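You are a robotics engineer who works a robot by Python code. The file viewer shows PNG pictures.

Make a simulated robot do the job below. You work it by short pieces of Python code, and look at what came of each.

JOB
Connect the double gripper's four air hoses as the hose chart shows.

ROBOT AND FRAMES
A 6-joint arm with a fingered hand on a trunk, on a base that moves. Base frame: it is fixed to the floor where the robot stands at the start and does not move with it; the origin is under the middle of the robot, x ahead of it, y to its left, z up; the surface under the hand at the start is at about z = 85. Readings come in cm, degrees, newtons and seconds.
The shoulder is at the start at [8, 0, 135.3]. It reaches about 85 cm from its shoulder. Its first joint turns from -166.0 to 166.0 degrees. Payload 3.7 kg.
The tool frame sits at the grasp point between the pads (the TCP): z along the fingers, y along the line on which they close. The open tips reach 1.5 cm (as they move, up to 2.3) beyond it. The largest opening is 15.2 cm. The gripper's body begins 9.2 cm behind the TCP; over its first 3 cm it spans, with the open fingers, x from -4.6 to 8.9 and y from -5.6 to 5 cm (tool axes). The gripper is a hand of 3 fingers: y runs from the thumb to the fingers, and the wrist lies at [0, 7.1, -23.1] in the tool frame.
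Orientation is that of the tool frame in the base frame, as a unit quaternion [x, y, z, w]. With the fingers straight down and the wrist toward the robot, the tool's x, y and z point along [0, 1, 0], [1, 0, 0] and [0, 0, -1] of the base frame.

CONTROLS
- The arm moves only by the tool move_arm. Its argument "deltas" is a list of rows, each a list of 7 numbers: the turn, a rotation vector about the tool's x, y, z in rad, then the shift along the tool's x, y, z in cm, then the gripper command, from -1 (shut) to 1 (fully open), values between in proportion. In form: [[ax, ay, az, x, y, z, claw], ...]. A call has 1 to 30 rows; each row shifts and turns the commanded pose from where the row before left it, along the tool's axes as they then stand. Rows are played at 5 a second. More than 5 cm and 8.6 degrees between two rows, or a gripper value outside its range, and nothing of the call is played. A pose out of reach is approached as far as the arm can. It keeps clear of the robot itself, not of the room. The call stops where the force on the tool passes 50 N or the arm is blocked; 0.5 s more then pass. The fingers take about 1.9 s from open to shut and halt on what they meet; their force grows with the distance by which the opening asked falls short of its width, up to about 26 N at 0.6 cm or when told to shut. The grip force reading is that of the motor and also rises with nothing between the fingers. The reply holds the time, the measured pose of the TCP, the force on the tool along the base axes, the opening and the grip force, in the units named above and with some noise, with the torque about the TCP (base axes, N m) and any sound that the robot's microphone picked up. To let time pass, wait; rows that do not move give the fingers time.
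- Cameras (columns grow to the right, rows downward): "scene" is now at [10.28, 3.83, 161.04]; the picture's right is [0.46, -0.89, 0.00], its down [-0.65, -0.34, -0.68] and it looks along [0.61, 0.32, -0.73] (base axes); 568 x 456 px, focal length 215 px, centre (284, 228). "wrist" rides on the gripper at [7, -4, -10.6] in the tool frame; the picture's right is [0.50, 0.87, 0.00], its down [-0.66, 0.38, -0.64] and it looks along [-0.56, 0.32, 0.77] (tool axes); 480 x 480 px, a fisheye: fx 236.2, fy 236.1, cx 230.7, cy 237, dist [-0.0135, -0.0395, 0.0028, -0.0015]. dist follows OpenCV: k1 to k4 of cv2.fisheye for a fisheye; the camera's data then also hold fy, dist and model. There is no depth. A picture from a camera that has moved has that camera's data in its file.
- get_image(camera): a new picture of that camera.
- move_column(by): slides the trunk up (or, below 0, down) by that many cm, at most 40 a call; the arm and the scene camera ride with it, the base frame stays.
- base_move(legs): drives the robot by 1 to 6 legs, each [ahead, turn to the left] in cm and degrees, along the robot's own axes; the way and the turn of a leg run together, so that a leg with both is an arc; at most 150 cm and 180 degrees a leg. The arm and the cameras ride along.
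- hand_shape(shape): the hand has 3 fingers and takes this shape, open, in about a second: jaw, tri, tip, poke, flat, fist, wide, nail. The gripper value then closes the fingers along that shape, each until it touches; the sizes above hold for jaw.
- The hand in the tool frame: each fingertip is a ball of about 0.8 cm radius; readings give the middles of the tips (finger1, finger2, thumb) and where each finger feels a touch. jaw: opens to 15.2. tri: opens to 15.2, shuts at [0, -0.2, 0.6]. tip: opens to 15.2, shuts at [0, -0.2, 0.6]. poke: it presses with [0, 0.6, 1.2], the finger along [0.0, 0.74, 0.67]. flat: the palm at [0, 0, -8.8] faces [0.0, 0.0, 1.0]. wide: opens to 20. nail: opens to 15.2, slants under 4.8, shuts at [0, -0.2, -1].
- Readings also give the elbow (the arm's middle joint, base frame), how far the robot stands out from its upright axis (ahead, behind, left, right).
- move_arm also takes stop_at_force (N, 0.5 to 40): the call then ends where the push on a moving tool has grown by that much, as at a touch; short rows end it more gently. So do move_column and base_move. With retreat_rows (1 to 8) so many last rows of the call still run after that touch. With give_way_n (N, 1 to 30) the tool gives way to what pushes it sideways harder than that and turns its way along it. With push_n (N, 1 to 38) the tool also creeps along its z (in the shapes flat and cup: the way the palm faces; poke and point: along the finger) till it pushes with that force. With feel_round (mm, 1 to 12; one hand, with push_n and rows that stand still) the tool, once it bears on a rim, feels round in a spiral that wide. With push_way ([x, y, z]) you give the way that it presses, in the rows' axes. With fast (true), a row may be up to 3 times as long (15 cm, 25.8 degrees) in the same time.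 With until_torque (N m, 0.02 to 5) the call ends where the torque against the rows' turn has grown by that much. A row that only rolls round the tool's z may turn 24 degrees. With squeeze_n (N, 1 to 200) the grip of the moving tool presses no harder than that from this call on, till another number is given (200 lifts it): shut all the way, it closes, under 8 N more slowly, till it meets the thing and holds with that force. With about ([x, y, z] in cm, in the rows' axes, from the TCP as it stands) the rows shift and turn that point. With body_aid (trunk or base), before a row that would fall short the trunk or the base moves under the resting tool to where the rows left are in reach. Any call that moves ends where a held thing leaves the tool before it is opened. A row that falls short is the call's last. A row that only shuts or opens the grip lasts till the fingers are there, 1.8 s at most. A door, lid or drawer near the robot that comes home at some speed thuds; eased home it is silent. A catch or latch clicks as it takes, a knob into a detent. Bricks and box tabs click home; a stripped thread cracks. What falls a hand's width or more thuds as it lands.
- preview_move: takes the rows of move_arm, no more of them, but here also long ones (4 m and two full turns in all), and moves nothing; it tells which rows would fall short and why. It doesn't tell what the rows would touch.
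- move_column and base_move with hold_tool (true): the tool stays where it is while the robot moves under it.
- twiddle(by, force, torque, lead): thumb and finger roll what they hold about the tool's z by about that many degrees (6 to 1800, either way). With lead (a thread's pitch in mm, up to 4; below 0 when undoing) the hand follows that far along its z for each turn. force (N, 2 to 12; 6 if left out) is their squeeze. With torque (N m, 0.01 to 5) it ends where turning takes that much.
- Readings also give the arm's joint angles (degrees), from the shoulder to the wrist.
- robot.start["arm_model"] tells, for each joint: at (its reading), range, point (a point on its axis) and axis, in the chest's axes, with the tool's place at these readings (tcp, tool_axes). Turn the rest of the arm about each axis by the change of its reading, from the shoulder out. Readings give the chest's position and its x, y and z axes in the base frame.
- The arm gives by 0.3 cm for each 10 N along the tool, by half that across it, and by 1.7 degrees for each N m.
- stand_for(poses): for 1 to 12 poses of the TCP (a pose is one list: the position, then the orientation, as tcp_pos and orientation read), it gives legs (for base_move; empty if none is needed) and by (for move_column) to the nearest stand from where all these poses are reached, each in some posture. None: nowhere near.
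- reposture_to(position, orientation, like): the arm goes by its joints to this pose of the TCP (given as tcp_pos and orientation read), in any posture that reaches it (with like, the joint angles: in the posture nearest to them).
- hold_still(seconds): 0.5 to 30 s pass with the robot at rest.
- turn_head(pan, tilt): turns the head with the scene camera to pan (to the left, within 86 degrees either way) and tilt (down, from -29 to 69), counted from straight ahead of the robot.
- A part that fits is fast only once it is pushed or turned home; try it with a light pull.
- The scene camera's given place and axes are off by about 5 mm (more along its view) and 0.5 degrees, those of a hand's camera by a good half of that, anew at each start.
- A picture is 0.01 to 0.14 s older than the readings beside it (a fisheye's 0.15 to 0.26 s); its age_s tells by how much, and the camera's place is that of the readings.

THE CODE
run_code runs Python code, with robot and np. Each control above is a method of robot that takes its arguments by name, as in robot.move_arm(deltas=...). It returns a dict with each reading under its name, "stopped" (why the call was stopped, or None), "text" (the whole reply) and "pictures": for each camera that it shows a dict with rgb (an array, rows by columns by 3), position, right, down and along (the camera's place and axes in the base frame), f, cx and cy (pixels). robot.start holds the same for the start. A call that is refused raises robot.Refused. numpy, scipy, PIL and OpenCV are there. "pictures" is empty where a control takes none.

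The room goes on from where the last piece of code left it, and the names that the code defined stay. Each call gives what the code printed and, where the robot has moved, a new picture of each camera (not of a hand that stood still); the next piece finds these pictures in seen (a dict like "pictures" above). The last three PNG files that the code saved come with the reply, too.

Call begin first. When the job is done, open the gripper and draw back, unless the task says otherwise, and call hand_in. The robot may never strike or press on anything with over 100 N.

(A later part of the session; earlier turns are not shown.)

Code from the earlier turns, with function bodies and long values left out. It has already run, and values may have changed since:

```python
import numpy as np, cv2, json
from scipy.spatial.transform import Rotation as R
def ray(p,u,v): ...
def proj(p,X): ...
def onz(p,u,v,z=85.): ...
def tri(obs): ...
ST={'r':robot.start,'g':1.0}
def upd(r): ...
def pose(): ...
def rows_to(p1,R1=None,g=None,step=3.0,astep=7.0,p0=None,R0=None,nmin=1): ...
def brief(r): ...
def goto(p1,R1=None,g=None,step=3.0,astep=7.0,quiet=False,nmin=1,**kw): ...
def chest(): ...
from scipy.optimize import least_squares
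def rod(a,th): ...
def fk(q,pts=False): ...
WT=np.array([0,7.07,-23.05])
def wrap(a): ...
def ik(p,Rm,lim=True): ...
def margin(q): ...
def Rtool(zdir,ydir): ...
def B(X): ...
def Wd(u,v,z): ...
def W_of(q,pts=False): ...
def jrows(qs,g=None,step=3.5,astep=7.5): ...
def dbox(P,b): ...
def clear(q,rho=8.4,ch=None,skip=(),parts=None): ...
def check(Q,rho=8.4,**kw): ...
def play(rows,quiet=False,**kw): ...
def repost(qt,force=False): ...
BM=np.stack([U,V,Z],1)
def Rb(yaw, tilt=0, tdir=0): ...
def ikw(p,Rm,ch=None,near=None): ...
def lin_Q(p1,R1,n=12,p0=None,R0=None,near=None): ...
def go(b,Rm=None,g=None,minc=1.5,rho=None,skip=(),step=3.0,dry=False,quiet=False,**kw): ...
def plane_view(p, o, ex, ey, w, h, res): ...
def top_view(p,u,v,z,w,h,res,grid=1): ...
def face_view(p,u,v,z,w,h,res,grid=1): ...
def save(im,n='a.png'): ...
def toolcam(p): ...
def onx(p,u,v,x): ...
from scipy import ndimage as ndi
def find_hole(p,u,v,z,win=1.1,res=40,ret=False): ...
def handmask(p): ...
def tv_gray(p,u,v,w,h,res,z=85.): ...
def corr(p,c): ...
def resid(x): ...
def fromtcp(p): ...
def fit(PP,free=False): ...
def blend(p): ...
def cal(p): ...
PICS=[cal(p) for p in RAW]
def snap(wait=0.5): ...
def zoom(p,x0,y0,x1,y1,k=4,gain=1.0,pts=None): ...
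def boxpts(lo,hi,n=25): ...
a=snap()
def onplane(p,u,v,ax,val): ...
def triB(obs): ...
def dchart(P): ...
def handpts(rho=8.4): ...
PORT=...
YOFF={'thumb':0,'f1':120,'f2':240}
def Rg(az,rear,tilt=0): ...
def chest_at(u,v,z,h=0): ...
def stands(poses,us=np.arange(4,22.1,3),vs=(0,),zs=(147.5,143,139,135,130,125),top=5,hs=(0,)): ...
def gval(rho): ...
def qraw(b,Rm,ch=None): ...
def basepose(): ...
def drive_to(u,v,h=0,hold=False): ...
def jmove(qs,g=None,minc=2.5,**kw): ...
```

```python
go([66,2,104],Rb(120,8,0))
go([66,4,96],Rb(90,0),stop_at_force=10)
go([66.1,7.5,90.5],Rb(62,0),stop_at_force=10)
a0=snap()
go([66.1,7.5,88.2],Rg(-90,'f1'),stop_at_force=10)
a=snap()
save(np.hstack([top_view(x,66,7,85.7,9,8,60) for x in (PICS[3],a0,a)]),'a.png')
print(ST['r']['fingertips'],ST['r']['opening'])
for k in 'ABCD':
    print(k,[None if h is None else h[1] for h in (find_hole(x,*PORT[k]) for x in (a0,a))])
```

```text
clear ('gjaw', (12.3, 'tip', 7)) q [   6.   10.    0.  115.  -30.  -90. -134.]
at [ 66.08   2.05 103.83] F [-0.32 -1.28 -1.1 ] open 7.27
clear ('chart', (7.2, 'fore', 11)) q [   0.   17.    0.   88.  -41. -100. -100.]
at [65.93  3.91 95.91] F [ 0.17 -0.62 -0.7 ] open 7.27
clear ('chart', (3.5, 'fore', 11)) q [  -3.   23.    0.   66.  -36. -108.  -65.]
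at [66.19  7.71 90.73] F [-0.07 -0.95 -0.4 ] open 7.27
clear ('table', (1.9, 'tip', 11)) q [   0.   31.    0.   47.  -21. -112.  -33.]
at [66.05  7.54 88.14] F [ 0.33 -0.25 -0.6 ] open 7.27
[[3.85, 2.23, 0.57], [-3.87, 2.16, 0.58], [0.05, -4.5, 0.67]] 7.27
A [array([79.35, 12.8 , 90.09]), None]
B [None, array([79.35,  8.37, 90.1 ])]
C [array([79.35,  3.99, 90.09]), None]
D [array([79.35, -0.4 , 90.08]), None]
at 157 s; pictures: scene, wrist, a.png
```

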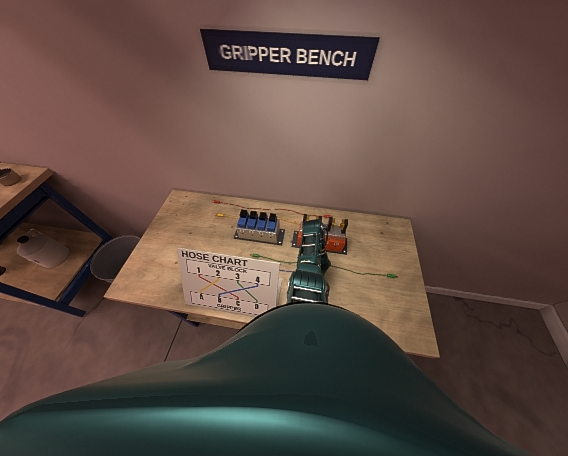

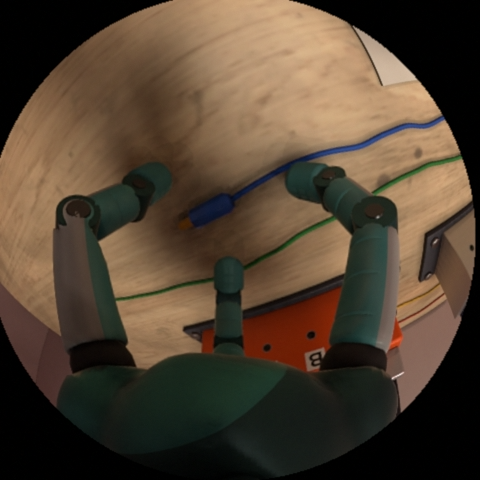

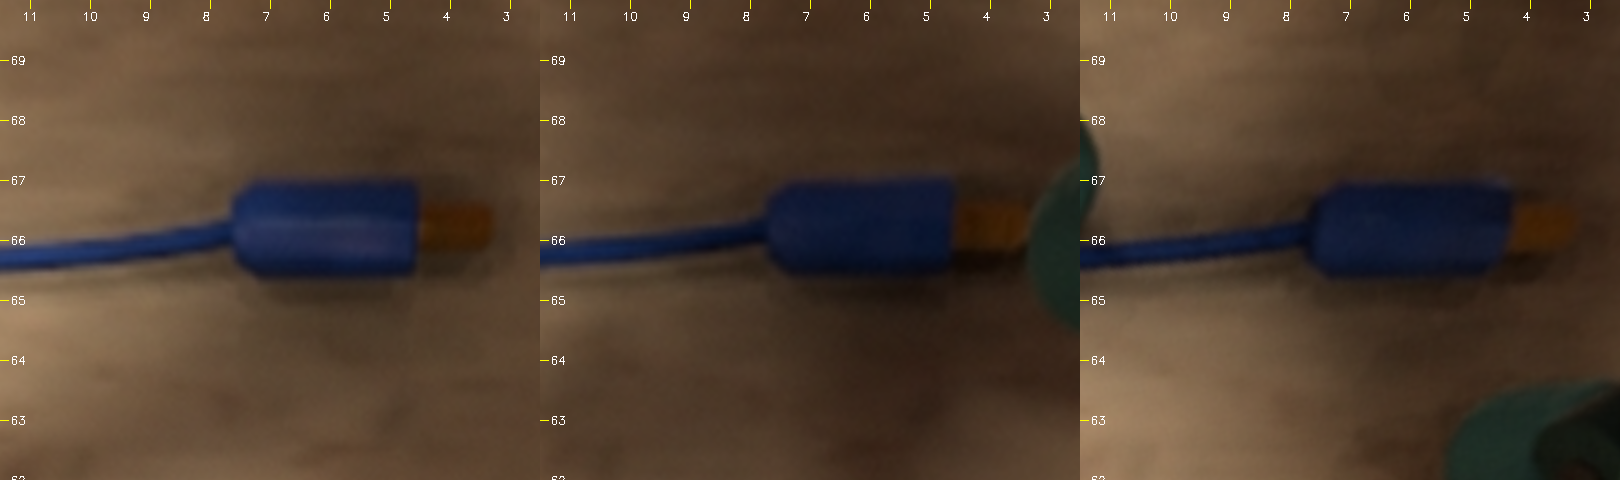

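```python
def rel(d,n=1,g=None,rot=None,**kw):
    # small shift in bench axes
    if g is not None: ST['g']=g
    Rc=pose()[1];dt=Rc.inv().apply(BM@np.array(d,float))/n
    rv=np.zeros(3) if rot is None else Rc.inv().apply(BM@np.radians(np.array(rot,float)))/n
    rows=[];Rr=R.identity()
    for i in range(n):
        rows.append([float(x) for x in (*rv,*Rr.inv().apply(dt),ST['g'])]);Rr=Rr*R.from_rotvec(rv)
    return upd(robot.move_arm(deltas=rows,**kw))
def tipsB(r=None):
    r=r or ST['r'];return B(np.array(r['tcp_pos'])+R.from_quat(r['orientation']).apply(np.array(r['fingertips'])))
def show(r=None):
    r=r or ST['r']
    print('stop',r['stopped'],'tcp',B(np.array(r['tcp_pos'])),'F',B(np.array(r['force'])),'M',B(np.array(r['moment'])),'open',r['opening'],'grip',r['grip_force'])
    known=('clock','tcp_pos','orientation','force','moment','opening','grip_force','shape','fingertips','joint angles','elbow','trunk travel','robot x','stands out','chest','head pan','joints allow')
    for l in r['text'].split('\n'):
        if not l.startswith(known): print('   ',l)
go([66.85,7.62,87.6],Rg(-89,'f1'),g=gval(2.9),minc=0,stop_at_force=5)
show();print(tipsB())
r=rel([0,0,-1.6],16,stop_at_force=2.5);show();print(tipsB())
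a=snap();show()
save(np.hstack([zoom(a,130,130,350,300,4,1.5),cv2.resize(top_view(a,66,7,85.7,10,8.5,80),(800,680))]))
```

```text
clear ('table', (1.3, 'tip', 10)) q [   0.   34.    0.   40.  -21. -109.  -32.]
at [66.71  7.63 87.58] F [-0.12 -0.28  0.3 ] open 4.33
stop None tcp [66.71  7.63 87.58] F [-0.12 -0.28  0.3 ] M [-0.01  0.01  0.02] open 4.33 grip 0.1
[[66.65 10.53 87.14]
 [69.21  6.17 87.13]
 [64.32  6.16 86.99]]
stop stopped in row 13: the force on the tool changed by as much as was asked; the commanded pose now lies on the row's line, as far along as the tool got tcp [66.88  7.43 86.54] F [-0.35 -0.83 -0.6 ] M [-0.03  0.03  0.  ] open 4.06 grip 0.2
    stopped in row 13: the force on the tool changed by as much as was asked; the commanded pose now lies on the row's line, as far along as the tool got
[[66.87 10.31 85.93]
 [69.39  6.01 85.97]
 [64.35  5.91 85.88]]
stop None tcp [66.87  7.44 86.54] F [ 0.41 -0.06  1.2 ] M [-0.01 -0.02  0.03] open 4.06 grip 0.0
    mean force: [-0.02, -0.02, 0.22]
    touch: [-, [-2.46, 1.23, 1.63], -]
at 161 s; pictures: scene, wrist, a.png
```

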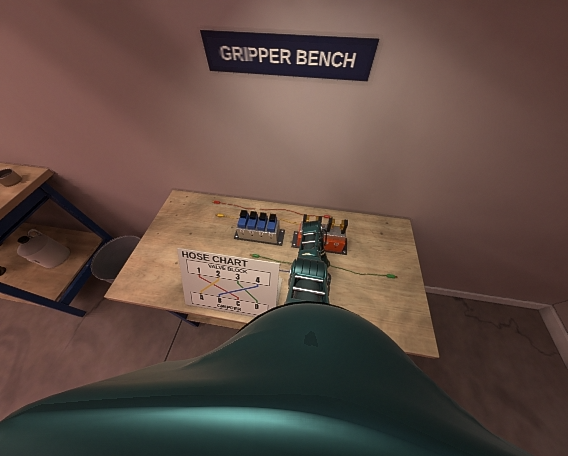

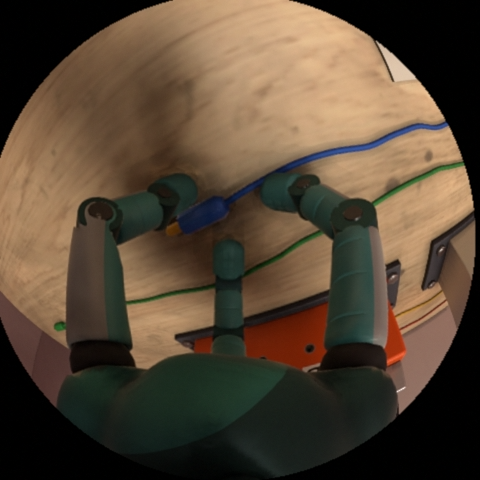

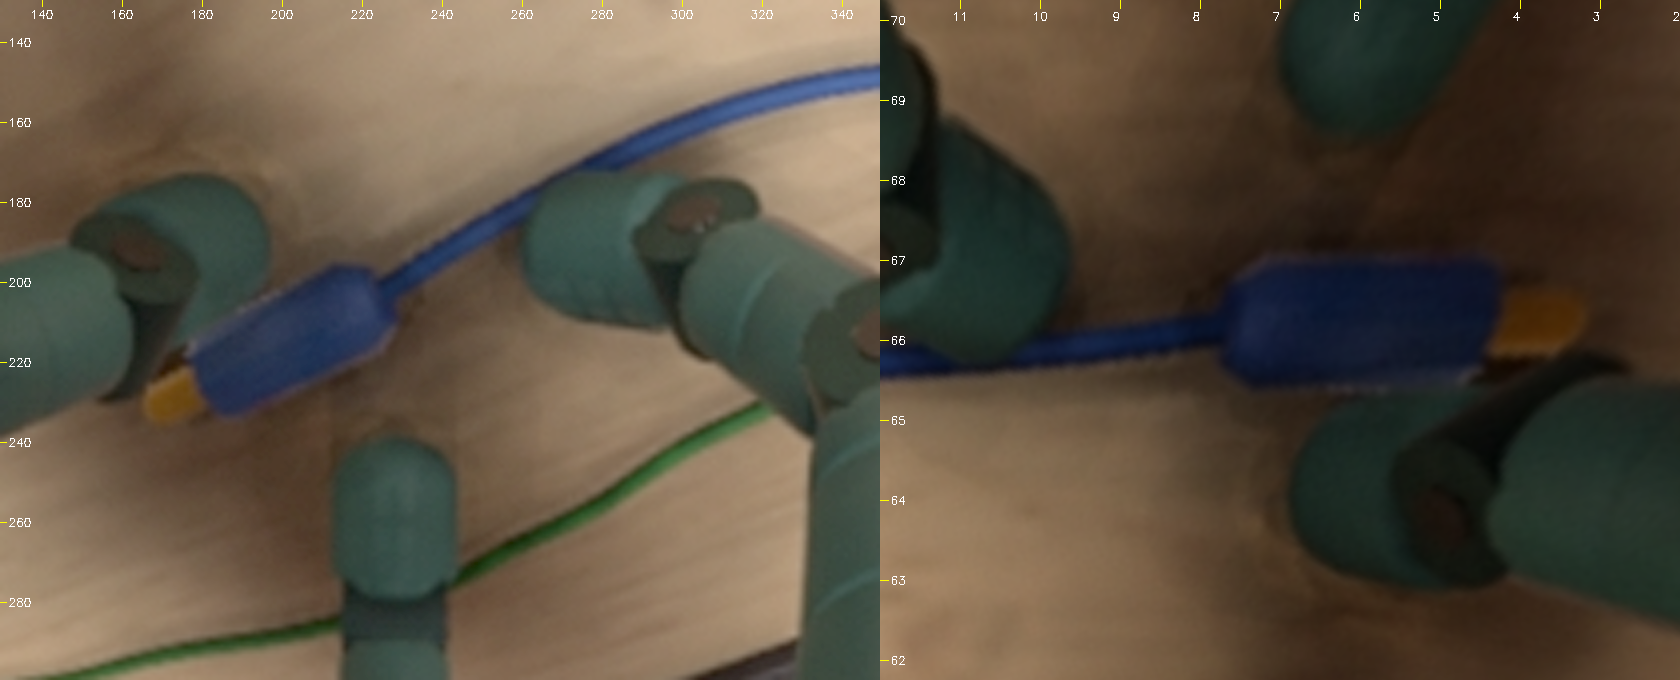

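```python
rel([-0.67,0.17,0.05],5);show()
a=snap()
for rho in (2.4,2.0,1.7,1.5):
    rel([0,0,0],2,g=gval(rho));show();print(np.round(tipsB(),2).tolist())
b=snap();show()
save(np.vstack([np.hstack([zoom(x,130,130,350,300,4,1.5),cv2.resize(top_view(x,66,7,85.7,10,8.5,80),(800,680))]) for x in (a,b)]))
```

```text
stop None tcp [66.14  7.61 86.59] F [1.18 0.48 0.2 ] M [-0.05  0.01  0.02] open 4.12 grip 0.0
stop None tcp [66.16  7.58 86.61] F [-0.22 -0.78  1.9 ] M [ 0.01  0.01 -0.02] open 2.93 grip 0.0
    mean force: [-0.4, 0.03, 1.64]
[[66.14, 9.18, 86.28], [67.94, 6.65, 86.13], [64.45, 6.62, 86.22]]
stop None tcp [66.15  7.48 86.74] F [-0.52 -2.28  3.4 ] M [0.04 0.   0.03] open 2.36 grip 0.1
    mean force: [0.19, -0.71, 2.66]
[[66.06, 9.21, 86.26], [67.86, 6.47, 86.04], [64.29, 6.42, 86.2]]
stop None tcp [66.21  7.65 86.76] F [-1.11 -0.83  2.3 ] M [0.03 0.04 0.01] open 1.68 grip 4.1
    mean force: [0.18, -0.39, 3.15]
    touch: [[0.54, 0.28, 0.74], [-0.93, 0.18, 0.42], [-0.34, -1.02, 0.57]]
[[66.27, 8.76, 86.3], [67.46, 7.01, 86.31], [64.84, 6.89, 86.29]]
stop None tcp [66.22  7.67 86.76] F [0.69 1.12 2.5 ] M [ 0.02  0.02 -0.04] open 1.63 grip 11.5
    mean force: [-0.29, 0.34, 2.73]
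    touch: [[0.52, 0.27, 0.69], [-0.9, 0.17, 0.51], [-0.22, -0.99, 0.5]]
[[66.11, 8.72, 86.36], [67.46, 7.03, 86.31], [64.85, 6.91, 86.29]]
stop None tcp [66.21  7.66 86.76] F [-0.14  0.71  2.  ] M [ 0.05  0.03 -0.01] open 1.59 grip 9.8
    mean force: [-0.31, 0.84, 2.68]
    touch: [[0.54, 0.31, 0.76], [-0.95, 0.23, 0.48], [-0.26, -0.91, 0.56]]
at 168 s; pictures: scene, wrist, a.png
```

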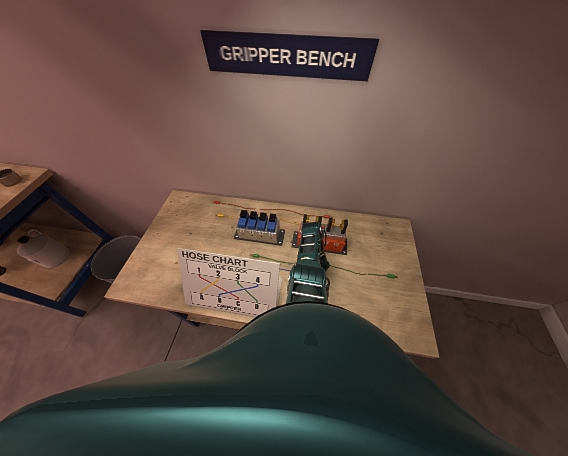

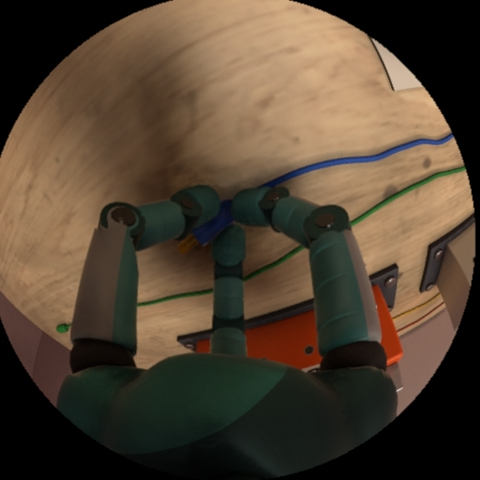

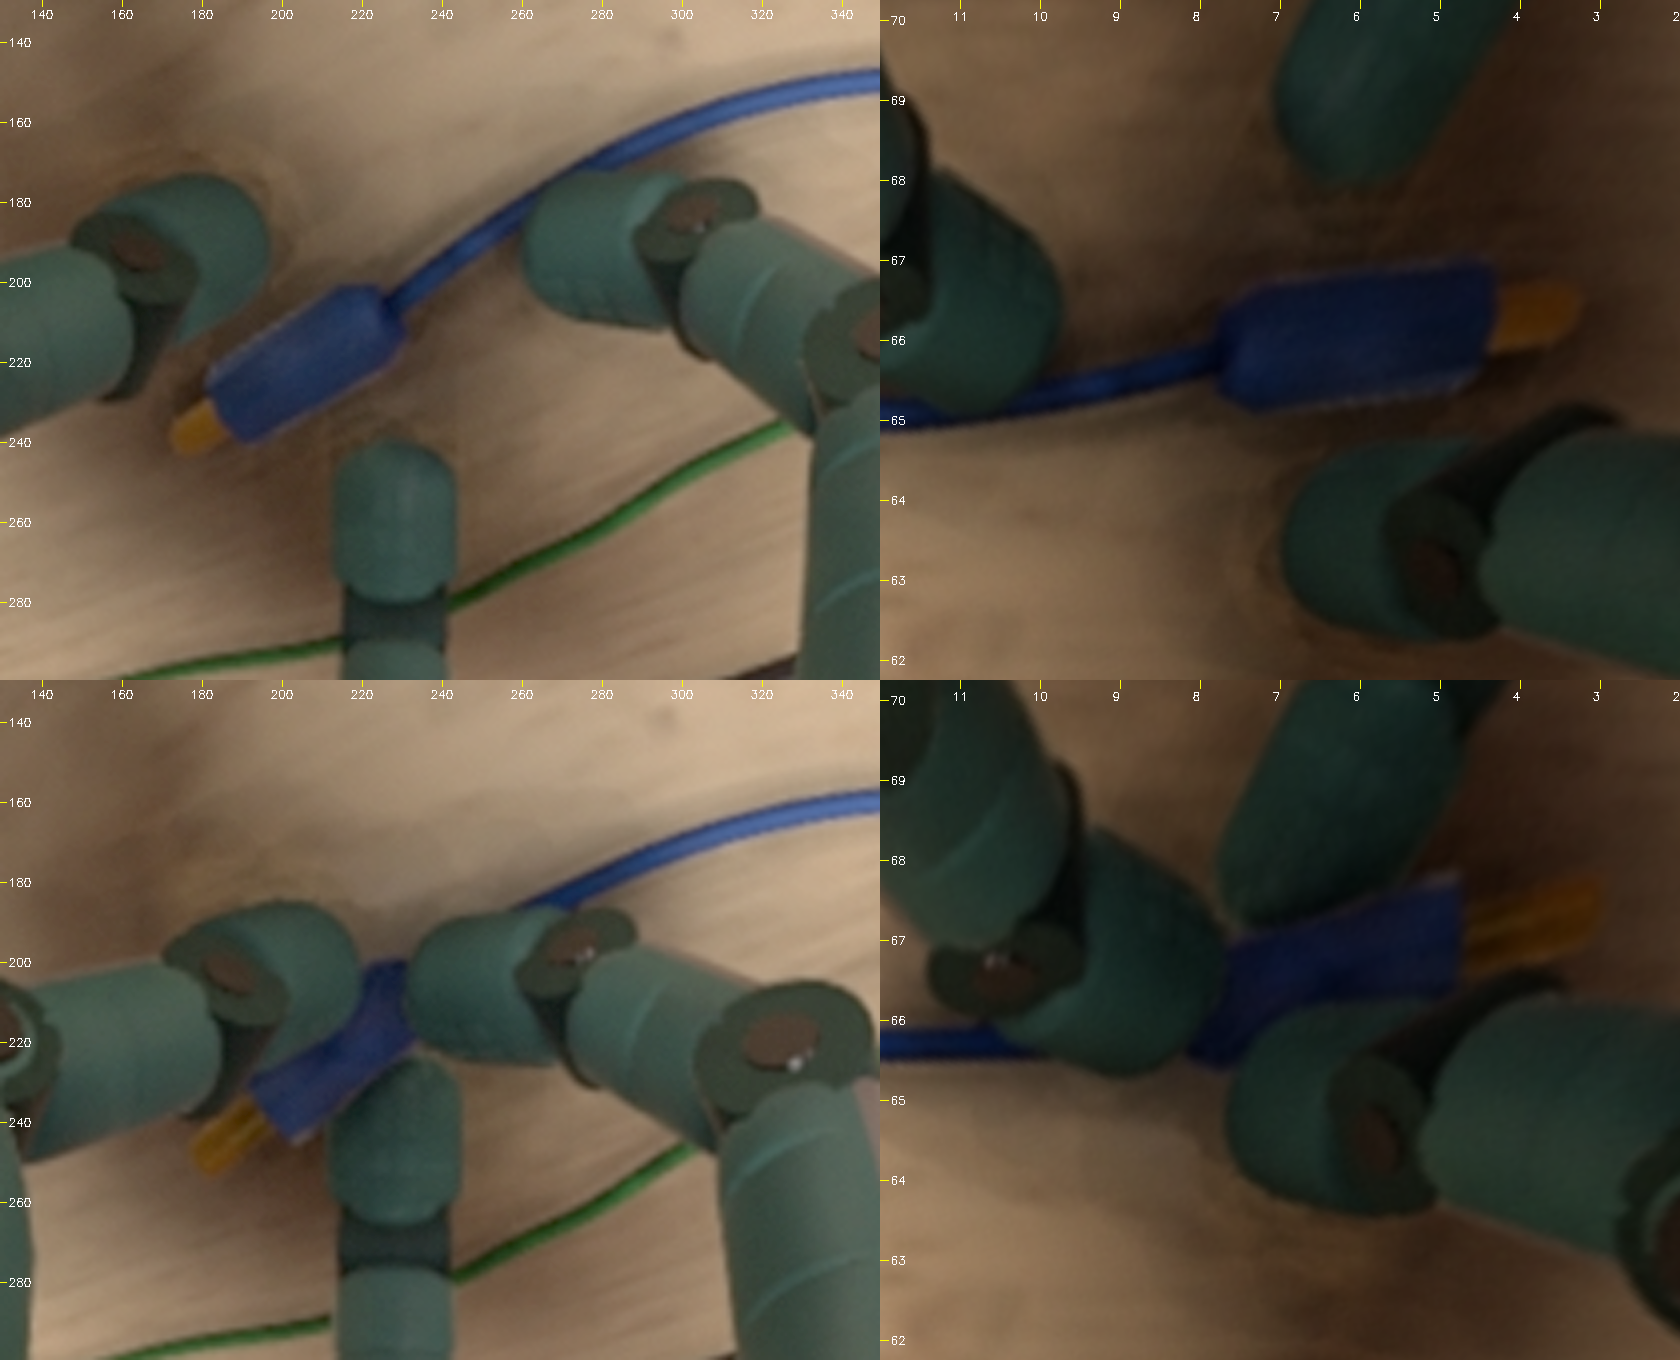

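```python
rel([0,0,1.5],5);show()
a=snap();show();print(ST['r']['fingertips'])
def plug_rings(c,d):
    # c: shoulder centre, d: unit axis toward the tip
    d=np.array(d,float);d/=np.linalg.norm(d);e1=np.cross(d,[0.1,0.2,1]);e1/=np.linalg.norm(e1);e2=np.cross(d,e1)
    t=np.linspace(0,2*np.pi,40,endpoint=False);ring=np.cos(t)[:,None]*e1+np.sin(t)[:,None]*e2
    body=np.vstack([c+d*s+ring*r for s,r in((0,.64),(-.06,.7),(-2.6,.7),(-3.05,.4))])
    stem=np.vstack([c+d*s+ring*r for s,r in((0,.35),(1.15,.35),(1.28,.25))])
    return body,stem
def draw_plug(p,c,d,box,k=6,gain=1.6,im=None):
    x0,y0,x1,y1=box
    if im is None: im=zoom(p,*box,k,gain)
    for P,col in zip(plug_rings(np.array(c,float),d),((255,255,255),(0,255,0))):
        uv=(proj(p,P)-[x0,y0]+.5)*k
        h=cv2.convexHull((uv*16).astype(np.int32));cv2.polylines(im,[h],True,col,1,cv2.LINE_AA,4)
    return im
im1=draw_plug(PICS[3],BM@[66.2,4.53,85.7],BM@[0,-1,0],(170,160,300,260))
im2=zoom(a,160,170,290,270,6,1.6)
save(np.hstack([im1,im2]))
```

```text
stop None tcp [66.03  7.53 88.21] F [ 0.6   1.16 -0.5 ] M [ 0.02 -0.01 -0.01] open 1.5 grip 3.1
    touch: [[0.5, 0.28, 0.7], [-0.95, 0.19, 0.54], [-0.21, -1.0, 0.6]]
stop None tcp [66.04  7.53 88.18] F [0.12 0.28 0.3 ] M [-0.04  0.02  0.02] open 1.58 grip 4.5
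    mean force: [0.25, -0.02, -0.12]
    touch: [[0.52, 0.22, 0.78], [-0.89, 0.28, 0.49], [-0.34, -0.98, 0.59]]
[[1.01, 0.56, 0.42], [-1.35, 0.67, 0.48], [0.0, -1.54, 0.65]]
at 170 s; pictures: scene, wrist, a.png
```

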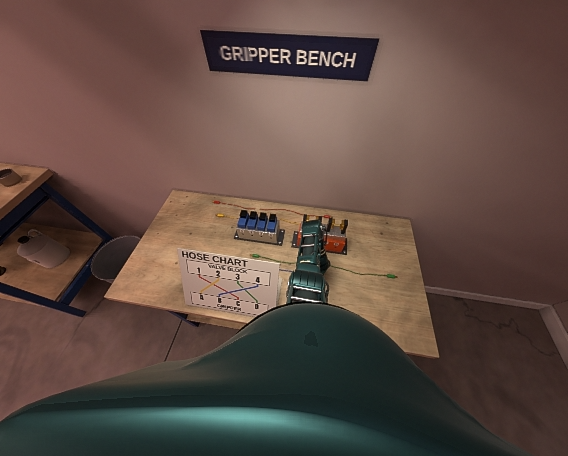

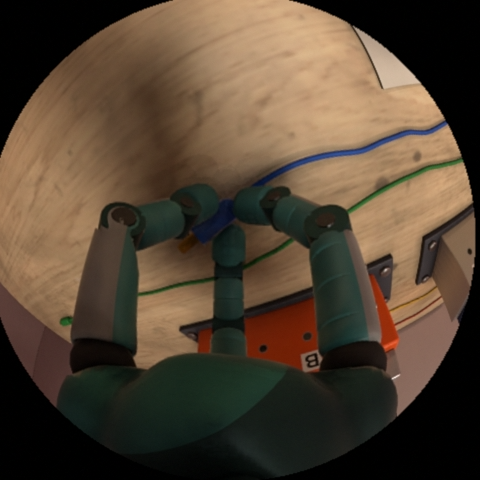

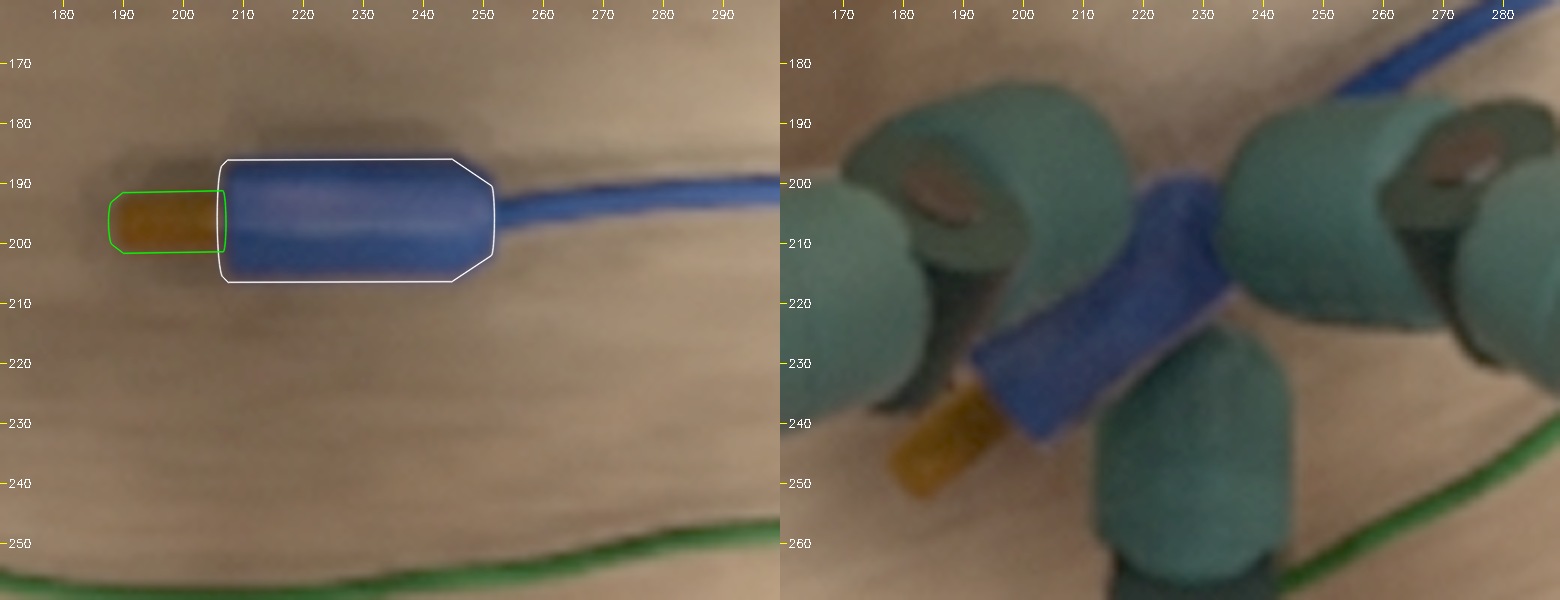

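```python
TC=toolcam(a)
FW=np.array([np.cos(np.radians(210)),np.sin(np.radians(210)),0]);LT=np.cross([0,0,-1.],FW);UP=np.array([0,0,-1.])
GM=np.stack([FW,LT,UP],1) # grasp axes in the tool frame
def onsym(p,u,v,l=0):
    d=GM.T@ray(p,u,v);o=GM.T@p['position'];return o+d*(l-o[1])/d[1]
print('cam',GM.T@TC['position'])
for n,uv in dict(tip=(180.5,249),sh=(197,235.5),rear=(230,208),hose=(256,183),hose2=(275,170)).items(): print(n,onsym(TC,*uv))
print(np.array(ST['r']['fingertips'])@GM)
t=onsym(TC,180.5,249);s=onsym(TC,197,235.5);rr=onsym(TC,230,208);d=(t-rr)/np.linalg.norm(t-rr)
save(draw_plug(TC,GM@s,GM@d,(160,170,290,270),8))
```

```text
cam [-4.09 -6.92 10.77]
tip [3.31 0.   0.47]
sh [ 2.14  0.   -0.11]
rear [-0.16  0.   -1.36]
hose [-2.1   0.   -2.87]
hose2 [-3.57 -0.   -3.41]
[[-1.15 -0.02 -0.42]
 [ 0.83  1.26 -0.48]
 [ 0.77 -1.33 -0.65]]
at 170 s; pictures: a.png
```

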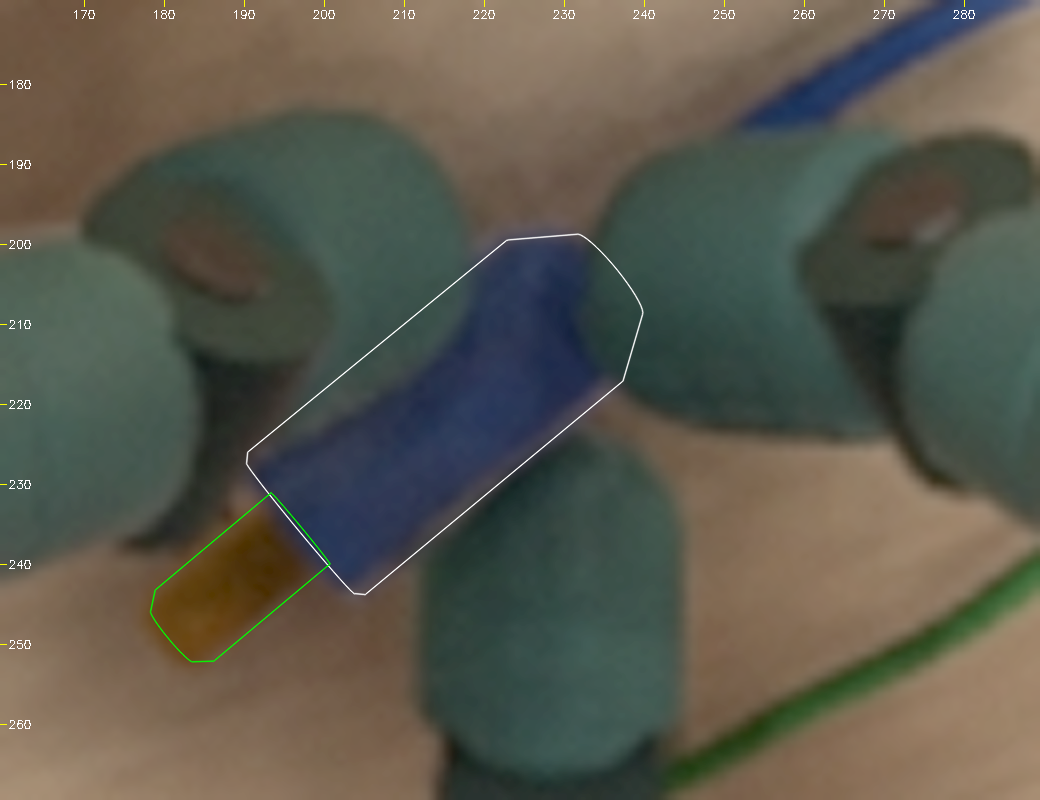

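```python
rel([0,0,-1.25],5,stop_at_force=3);show()
rel([0,0,0],3,g=gval(2.9));show()
rel([0,0,1.6],4)
a=snap()
go([66,-1,88.0],Rb(45,0),minc=0)
def touch(maxd=2.5,f=2.0):
    r=rel([0,0,-maxd],int(maxd/0.1),stop_at_force=f)
    r=upd(robot.hold_still(seconds=0.5));t=[l for l in r['text'].split('\n') if l.startswith(('touch','mean'))]
    print('  z',r['tcp_pos'][2],'open',r['opening'],r['fingertips'],t);return r
for sh in('jaw','tip','nail'):
    upd(robot.hand_shape(shape=sh)) if sh!='jaw' else None
    for rho in (2.4,1.8,1.4):
        rel([0,0,0],3,g=gval(rho));print(sh,rho,ST['r']['fingertips'])
        touch(2.9 if sh=='nail' else 2.0)
        rel([0,0,(87.4 if rho>1.5 and sh!='nail' else 88.0)-ST['r']['tcp_pos'][2]],3)
    if sh!='nail':
        go([66,-4,88.6],Rb(60,0),minc=0,quiet=True)
save(top_view(a,66,7,85.7,10,8.5,80))
```

```text
stop None tcp [66.2   7.73 86.98] F [-0.23 -0.55  0.8 ] M [ 0.03 -0.02 -0.01] open 1.62 grip 7.0
    touch: [[0.42, 0.35, 0.73], [-0.9, 0.19, 0.49], [-0.29, -1.02, 0.49]]
stop None tcp [66.23  7.77 86.99] F [0.2 1.  2.4] M [0.14 0.02 0.  ] open 4.36 grip 0.0
    mean force: [0.38, -0.4, 1.09]
    touch: [[2.35, 1.26, 1.01], -, -]
clear ('table', (1.7, 'tip', 8)) q [   9.   30.    0.   48.  -33. -102.  -55.]
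at [65.92 -0.94 87.93] F [0.35 0.07 0.4 ] open 4.29
jaw 2.4 [[2.03, 1.21, 0.68], [-2.09, 1.2, 0.59], [0.0, -2.31, 0.57]]
  z 86.56 open 3.29 [[2.03, 1.21, 0.68], [-2.09, 1.2, 0.59], [0.0, -2.31, 0.57]] ['mean force: [-0.11, 0.01, 0.46]', 'touch: [-, [-1.93, 1.26, 1.59], -]']
jaw 1.8 [[1.52, 0.92, 0.61], [-1.5, 0.95, 0.72], [0.05, -1.82, 0.56]]
  z 86.6 open 1.85 [[1.52, 0.92, 0.61], [-1.59, 0.87, 0.61], [0.05, -1.82, 0.56]] ['mean force: [0.17, 0.08, 0.25]', 'touch: [[1.44, 0.74, 1.6], -, -]']
jaw 1.4 [[1.15, 0.73, 0.57], [-1.18, 0.74, 0.64], [-0.01, -1.39, 0.58]]
  z 86.59 open 1.19 [[1.15, 0.73, 0.57], [-1.18, 0.74, 0.64], [-0.01, -1.39, 0.58]] ['mean force: [0.07, 0.19, 0.58]', 'touch: [-, [-1.01, 0.77, 1.57], -]']
tip 2.4 [[2.06, 1.22, 0.6], [-2.11, 1.23, 0.63], [0.11, -2.53, 0.58]]
  z 86.58 open 3.16 [[2.05, 1.18, 0.55], [-2.11, 1.23, 0.63], [0.0, -2.36, 0.67]] ['mean force: [0.2, 0.08, 0.87]', 'touch: [-, -, [-0.14, -2.61, 1.62]]']
tip 1.8 [[1.49, 0.92, 0.58], [-1.42, 0.84, 0.6], [-0.02, -1.79, 0.61]]
  z 86.64 open 2.04 [[1.51, 0.96, 0.58], [-1.5, 0.98, 0.62], [-0.02, -1.79, 0.61]] ['mean force: [0.22, -0.01, 0.54]']
tip 1.4 [[1.19, 0.65, 0.58], [-1.22, 0.65, 0.55], [-0.01, -1.42, 0.62]]
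  z 86.66 open 1.21 [[1.19, 0.65, 0.58], [-1.22, 0.65, 0.55], [-0.01, -1.42, 0.62]] ['mean force: [0.02, 0.57, 0.32]']
nail 2.4 [[2.13, 1.29, -1.02], [-2.07, 1.14, -1.01], [0.06, -2.44, -0.99]]
  z 85.87 open 3.09 [[2.13, 1.29, -1.02], [-2.07, 1.14, -1.01], [0.06, -2.44, -0.99]] ['mean force: [0.12, -0.46, 0.72]']
nail 1.8 [[1.59, 0.88, -1.01], [-1.68, 0.86, -0.98], [-0.03, -1.8, -0.98]]
  z 85.28 open 2.0 [[1.59, 0.88, -1.01], [-1.68, 0.86, -0.98], [-0.03, -1.8, -0.98]] ['mean force: [-0.12, 0.01, 0.28]']
nail 1.4 [[1.21, 0.71, -1.0], [-1.15, 0.71, -1.02], [-0.02, -1.39, -0.99]]
  z 85.04 open 1.12 [[1.21, 0.71, -1.0], [-1.15, 0.71, -1.02], [-0.02, -1.39, -0.99]] ['mean force: [0.04, -0.14, 0.15]']
at 245 s; pictures: scene, wrist, a.png
```

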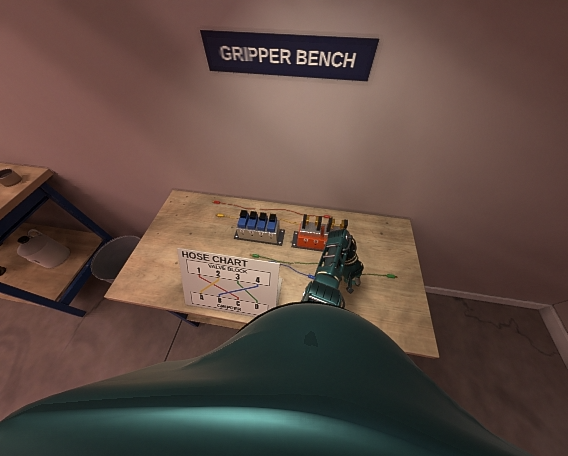

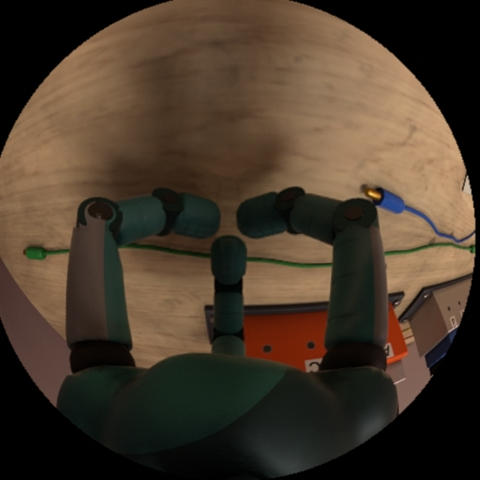

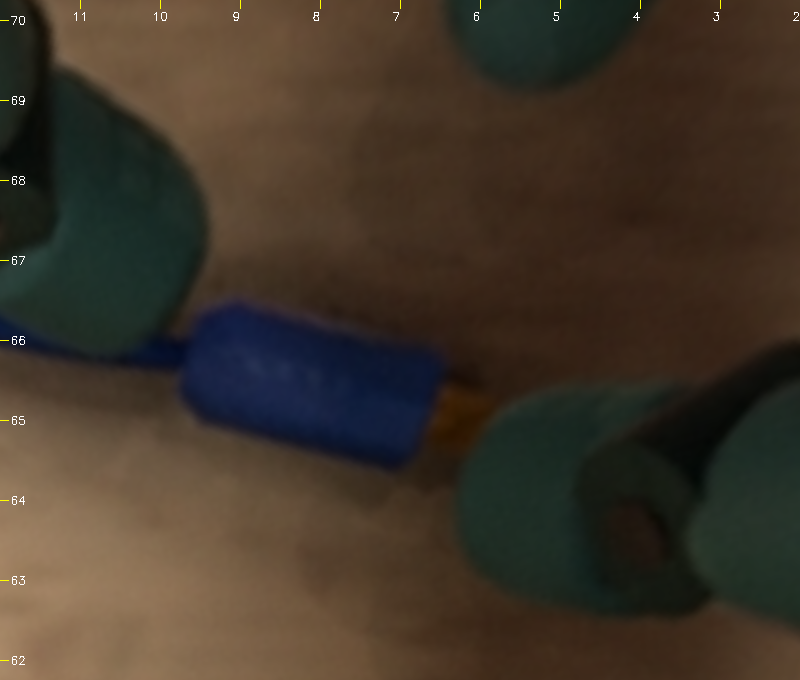

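```python
YOFF['C']=-60
def Pc(M,az,tilt=44,roll=0,rho=1.55):
    # TCP pose that puts the pinch centre (between thumb and finger2) at bench point M
    a=np.radians(az);ax=BM@np.array([np.cos(a),np.sin(a),0])
    Rm=rod(ax,np.radians(roll))@Rg(az,'C',tilt)
    return np.array(M,float)-BM.T@Rm@(FW*0.5*rho+[0,0,0.6]),Rm
print('blueR->B');_=stands([Pc([65.7,9,86],-100),Pc([70,8,91],-45),Pc([75,8.3,90],0),Pc([77,8.3,90],0)],vs=(-30,-20,-10,0,12,20),top=8)
print('B only');_=stands([Pc([73,8.3,90],0),Pc([77,8.3,90],0)],vs=(-30,-20,-10,0,12,20),top=5)
for roll in(0,20,40,60,75):
    p,Rm=Pc([75.2,28.6,90],0,44,roll);print(roll,B(BM@p+Rm@WT))
```

```text
blueR->B
(-10.5, -4.2, (np.float64(19.0), 0, 125, 0), [[-34, 25, 96, -38, -103, 165], [-24, 16, 125, -5, -101, 113], [-4, 18, 118, 35, -109, 69], [-3, 21, 113, 34, -107, 68]])
(-10.5, -4.2, (np.float64(22.0), -20, 125, 0), [[-53, 47, 54, -40, -100, -168], [-52, 29, 100, -21, -95, 134], [-35, 24, 108, 17, -96, 89], [-33, 26, 104, 17, -94, 87]])
(-10.5, -4.2, (np.float64(22.0), 0, 125, 0), [[-36, 21, 102, -39, -107, 165], [-27, 12, 130, -6, -104, 114], [-4, 14, 124, 35, -111, 71], [-4, 17, 120, 35, -109, 70]])
(-11.2, -4.5, (np.float64(16.0), 0, 125, 0), [[-31, 29, 89, -37, -100, 165], [-22, 19, 118, -4, -99, 112], [-3, 22, 111, 34, -107, 68], [-3, 25, 106, 34, -105, 66]])
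(-11.2, -4.5, (np.float64(16.0), 12, 125, 0), [[-16, 22, 102, -31, -97, 152], [-2, 16, 124, 9, -102, 99], [15, 24, 108, 42, -114, 56], [14, 27, 103, 41, -112, 55]])
(-11.2, -4.5, (np.float64(22.0), 0, 130, 0), [[-36, 18, 95, -38, -99, 171], [-27, 6, 125, -6, -92, 116], [-4, 9, 118, 33, -102, 65], [-4, 12, 114, 33, -101, 64]])
(-11.5, -4.6, (np.float64(19.0), -20, 125, 0), [[-51, 52, 43, -39, -94, -166], [-49, 32, 95, -20, -92, 133], [-33, 27, 102, 18, -93, 86], [-31, 30, 98, 19, -92, 84]])
(-11.5, -4.6, (np.float64(22.0), -20, 130, 0), [[-53, 48, 42, -39, -91, -160], [-52, 26, 95, -21, -87, 138], [-35, 19, 103, 17, -86, 86], [-33, 22, 99, 17, -85, 84]])
B only
(24.0, 9.6, (np.float64(4.0), -10, 125, 0), [[-14, 40, 78, 28, -89, 68], [-13, 47, 63, 28, -83, 63]])
(24.0, 9.6, (np.float64(4.0), 0, 130, 0), [[-3, 34, 77, 33, -89, 55], [-2, 42, 62, 33, -83, 51]])
(24.0, 9.6, (np.float64(7.0), -20, 125, 0), [[-26, 41, 76, 22, -83, 77], [-24, 48, 62, 23, -77, 72]])
(24.0, 9.6, (np.float64(7.0), -10, 135, 0), [[-15, 30, 74, 28, -76, 62], [-14, 38, 59, 30, -71, 57]])
(24.0, 9.6, (np.float64(7.0), -10, 130, 0), [[-15, 32, 82, 27, -85, 66], [-14, 39, 68, 28, -80, 62]])
0 [ 61.87  22.48 110.01]
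20 [ 61.87  16.   106.71]
40 [ 61.87  11.05 101.39]
60 [61.87  8.21 94.7 ]
75 [61.87  7.69 89.26]
at 245 s; pictures: none, as the robot has not moved
```

```python
def chroma(rgb):
    x=cv2.GaussianBlur(rgb.astype(np.float32),(0,0),0.6)+6;l=np.log(x)
    return np.stack([l[...,0]-l[...,1],l[...,2]-l[...,1]],-1)
def hull_sd(uv,G):
    h=cv2.convexHull(uv.astype(np.float32),returnPoints=False).ravel();P=uv[h];Q=np.roll(P,-1,0);e=Q-P
    n=np.stack([e[:,1],-e[:,0]],1);ln=np.linalg.norm(n,axis=1);k=ln>1e-6;n=n[k]/ln[k,None];P=P[k]
    n*=np.sign(((P-P.mean(0))*n).sum(1))[:,None]
    return (G@n.T-(P*n).sum(1)).max(1)
def plug_rings(c,d):
    d=np.array(d,float);d/=np.linalg.norm(d);e1=np.cross(d,[0.1,0.2,1]);e1/=np.linalg.norm(e1);e2=np.cross(d,e1)
    t=np.linspace(0,2*np.pi,32,endpoint=False);ring=np.cos(t)[:,None]*e1+np.sin(t)[:,None]*e2
    body=np.vstack([c+d*s+ring*r for s,r in((0,.62),(-.08,.69),(-2.6,.69),(-3.02,.42))])
    stem=np.vstack([c+d*s+ring*r for s,r in((0,.35),(1.12,.35),(1.25,.24))])
    return body,stem
def fit_plug(views,model,x0,scale,prior=None,iters=3):
    # model(x)->(shoulder, axis) in the views' frame
    x=np.array(x0,float)
    for it in range(iters):
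        D=[]
        for p in views:
            b,s=plug_rings(*model(x));ub,us=proj(p,b),proj(p,s);al=np.vstack([ub,us])
            lo=np.maximum(al.min(0)-9,0).astype(int);hi=np.minimum(al.max(0)+9,479).astype(int)
            gx,gy=np.meshgrid(np.arange(lo[0],hi[0]),np.arange(lo[1],hi[1]));G=np.stack([gx.ravel(),gy.ravel()],1).astype(float)
            I=p['rgb'][gy,gx].reshape(-1,3).astype(float);C=chroma(p['rgb'])
            fm=(np.abs(C[...,0]+0.3)<0.3)&(C[...,1]>-0.24)&(C[...,1]<0.1)&(C[...,0]<0.03)
            fm=ndi.binary_dilation(ndi.binary_opening(fm,iterations=2),iterations=2)[gy,gx].ravel()
            C=C[gy,gx].reshape(-1,2);sb,ss=hull_sd(ub,G),hull_sd(us,G);sd=np.minimum(sb,ss)
            ok=(~fm)&(sd<7)
            cb=np.median(C[ok&(sb<-2.5)],0);cs=np.median(C[ok&(ss<-1.5)&(sb>1.5)],0) if (ok&(ss<-1.5)&(sb>1.5)).sum()>5 else np.array([.5,-1.2]);cg=np.median(C[ok&(sd>3)],0)
            D.append((p,G[ok],C[ok],cb,cs,cg))
        def rs(x):
            out=[];c,d=model(x);b,s=plug_rings(c,d)
            for p,G,C,cb,cs,cg in D:
                w=2.0 if it==0 else 0.8
                mb=1/(1+np.exp(np.clip(hull_sd(proj(p,b),G)/w,-30,30)));ms=1/(1+np.exp(np.clip(hull_sd(proj(p,s),G)/w,-30,30)))
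                if (p['position']-c)@d>0: mb=mb*(1-ms)
                else: ms=ms*(1-mb)
                out.append((C-cg-mb[:,None]*(cb-cg)-ms[:,None]*(cs-cg)).ravel())
            if prior is not None: out.append(prior(x))
            return np.concatenate(out)
        x=least_squares(rs,x,x_scale=scale,diff_step=None,loss='soft_l1',f_scale=0.2,max_nfev=25).x
    return x
def flat(x):
    a=np.radians(x[2]);return BM@np.array([x[0],x[1],85.7]),BM@np.array([np.cos(a),np.sin(a),0])
def plugbox(p,c,d,m=65):
    u=proj(p,c-np.array(d)*0.8)[0].astype(int);x0=int(np.clip(u[0]-m,0,480-2*m));y0=int(np.clip(u[1]-50,0,380));return (x0,y0,x0+2*m,y0+100)
def fit_flat(views,x0,name='a.png'):
    x=fit_plug(views,flat,x0,[.1,.1,2]);print('shoulder u,v, az',x)
    save(np.hstack([draw_plug(p,*flat(x),plugbox(p,*flat(x)),5) for p in views]),name);return x
rel([0,0,2],2)
upd(robot.hand_shape(shape='jaw'));rel([0,0,0],2,g=gval(4.2))
go([65.6,8,89.5],Rb(62,0),minc=1);a=snap()
go([65.6,9,88.0],Rb(35,0),minc=1);b=snap()
X=fit_flat([a,b],[65.1,6.6,-103])
save(np.hstack([top_view(x,66,10,85.6,14,8,50) for x in (a,b)]),'b.png')
```

```text
clear ('chart', (2.7, 'fore', 11)) q [  -4.   23.    0.   64.  -35. -106.  -63.]
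at [65.52  7.75 89.43] F [ 0.19 -0.84  0.4 ] open 6.81
clear ('table', (1.7, 'tip', 11)) q [  -2.   30.    0.   49.  -22. -112.  -36.]
at [65.78  9.09 88.17] F [-0.23  0.75 -0.3 ] open 6.81
shoulder u,v, az [  65.15    6.77 -103.97]
at 253 s; pictures: scene, wrist, a.png, b.png
```

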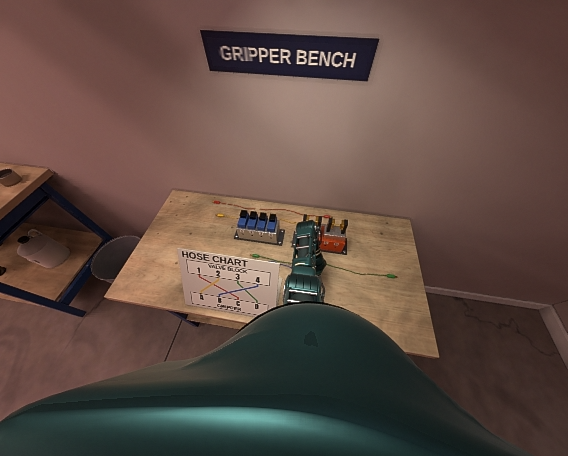

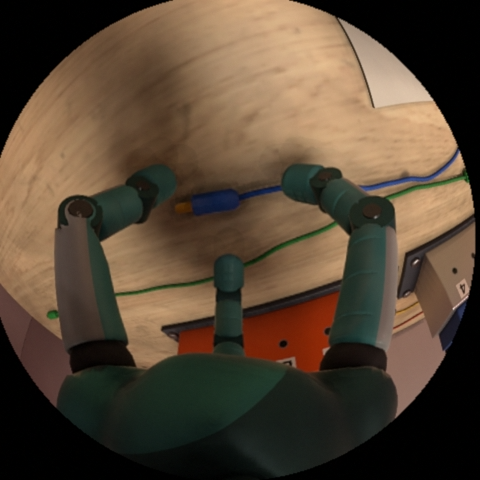

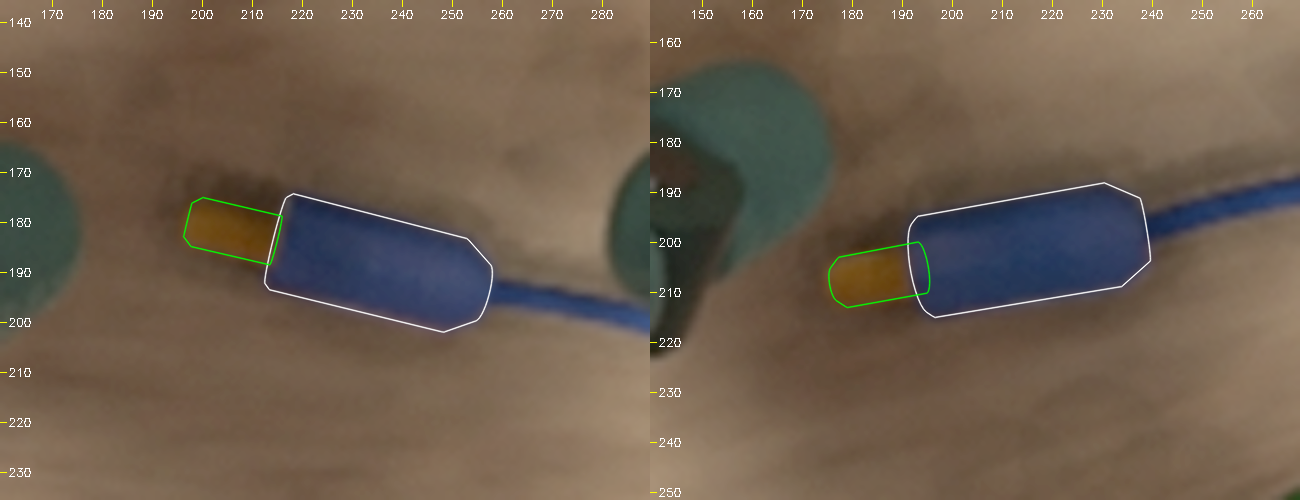

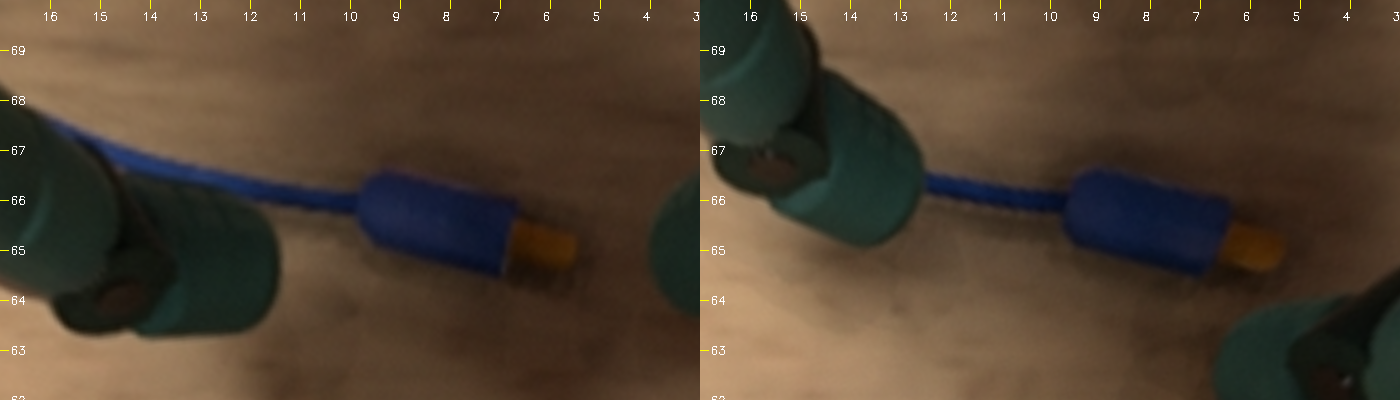

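```python
def hd(az): a=np.radians(az);return np.array([np.cos(a),np.sin(a),0])
def fine(b,Rm,tol=0.08,n=2,**kw):
    for i in range(n):
        p,Rc=pose();e=np.linalg.norm(B(p)-b);ea=np.degrees((Rc.inv()*R.from_matrix(Rm)).magnitude())
        if e<tol and ea<0.4: break
        goto(BM@np.array(b,float),R.from_matrix(Rm),quiet=True,nmin=2,**kw)
    return ST['r']
psi=24;M=np.array([X[0],X[1],0])-1.9*hd(X[2]);haz=X[2]+psi;T=M-0.84*hd(haz)
go([T[0],T[1],88.1],Rg(haz,'f1'),g=gval(2.6),minc=1);rel([0,0,0],3)
go([T[0],T[1],86.75],Rg(haz,'f1'),minc=0,step=0.3,stop_at_force=3);show()
a=snap()
r=rel([0,0,0],3,g=gval(1.45),squeeze_n=4);show();print(np.array(r['fingertips'])@GM)
b=snap();show();print(np.array(ST['r']['fingertips'])@GM)
save(np.hstack([zoom(x,150,160,300,280,5,1.5) for x in (a,b)]))
```

```text
clear ('table', (1.8, 'tip', 0)) q [  -3.   28.    0.   51.  -25. -111.  -40.]
at [65.49  9.51 88.11] F [0.39 0.16 0.2 ] open 4.5
clear ('table', (0.4, 'tip', 11)) q [  -4.   30.    0.   46.  -24. -108.  -38.]
at [65.3   9.41 86.83] F [ 0.78 -0.22 -0.2 ] open 3.65
stop None tcp [65.3   9.41 86.83] F [ 0.78 -0.22 -0.2 ] M [ 0.01 -0.   -0.01] open 3.65 grip 0.1
stop None tcp [65.38  9.44 86.73] F [-0.38  0.38  2.  ] M [ 0.01 -0.02 -0.01] open 1.81 grip 4.5
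    mean force: [0.03, 0.23, 0.69]
    touch: [-, [-0.76, 0.32, 0.71], [-0.41, -1.22, 0.84]]
[[-1.15  0.01 -0.48]
 [ 0.71  1.31 -0.49]
 [ 0.87 -1.47 -0.46]]
stop None tcp [65.37  9.43 86.73] F [0.02 0.32 1.7 ] M [-0.01 -0.02 -0.02] open 1.79 grip 3.8
    mean force: [0.19, 0.3, 1.76]
    touch: [-, [-0.83, 0.29, 0.72], [-0.32, -1.21, 0.82]]
[[-1.25 -0.07 -0.48]
 [ 0.71  1.31 -0.49]
 [ 0.87 -1.47 -0.46]]
at 259 s; pictures: scene, wrist, a.png
```

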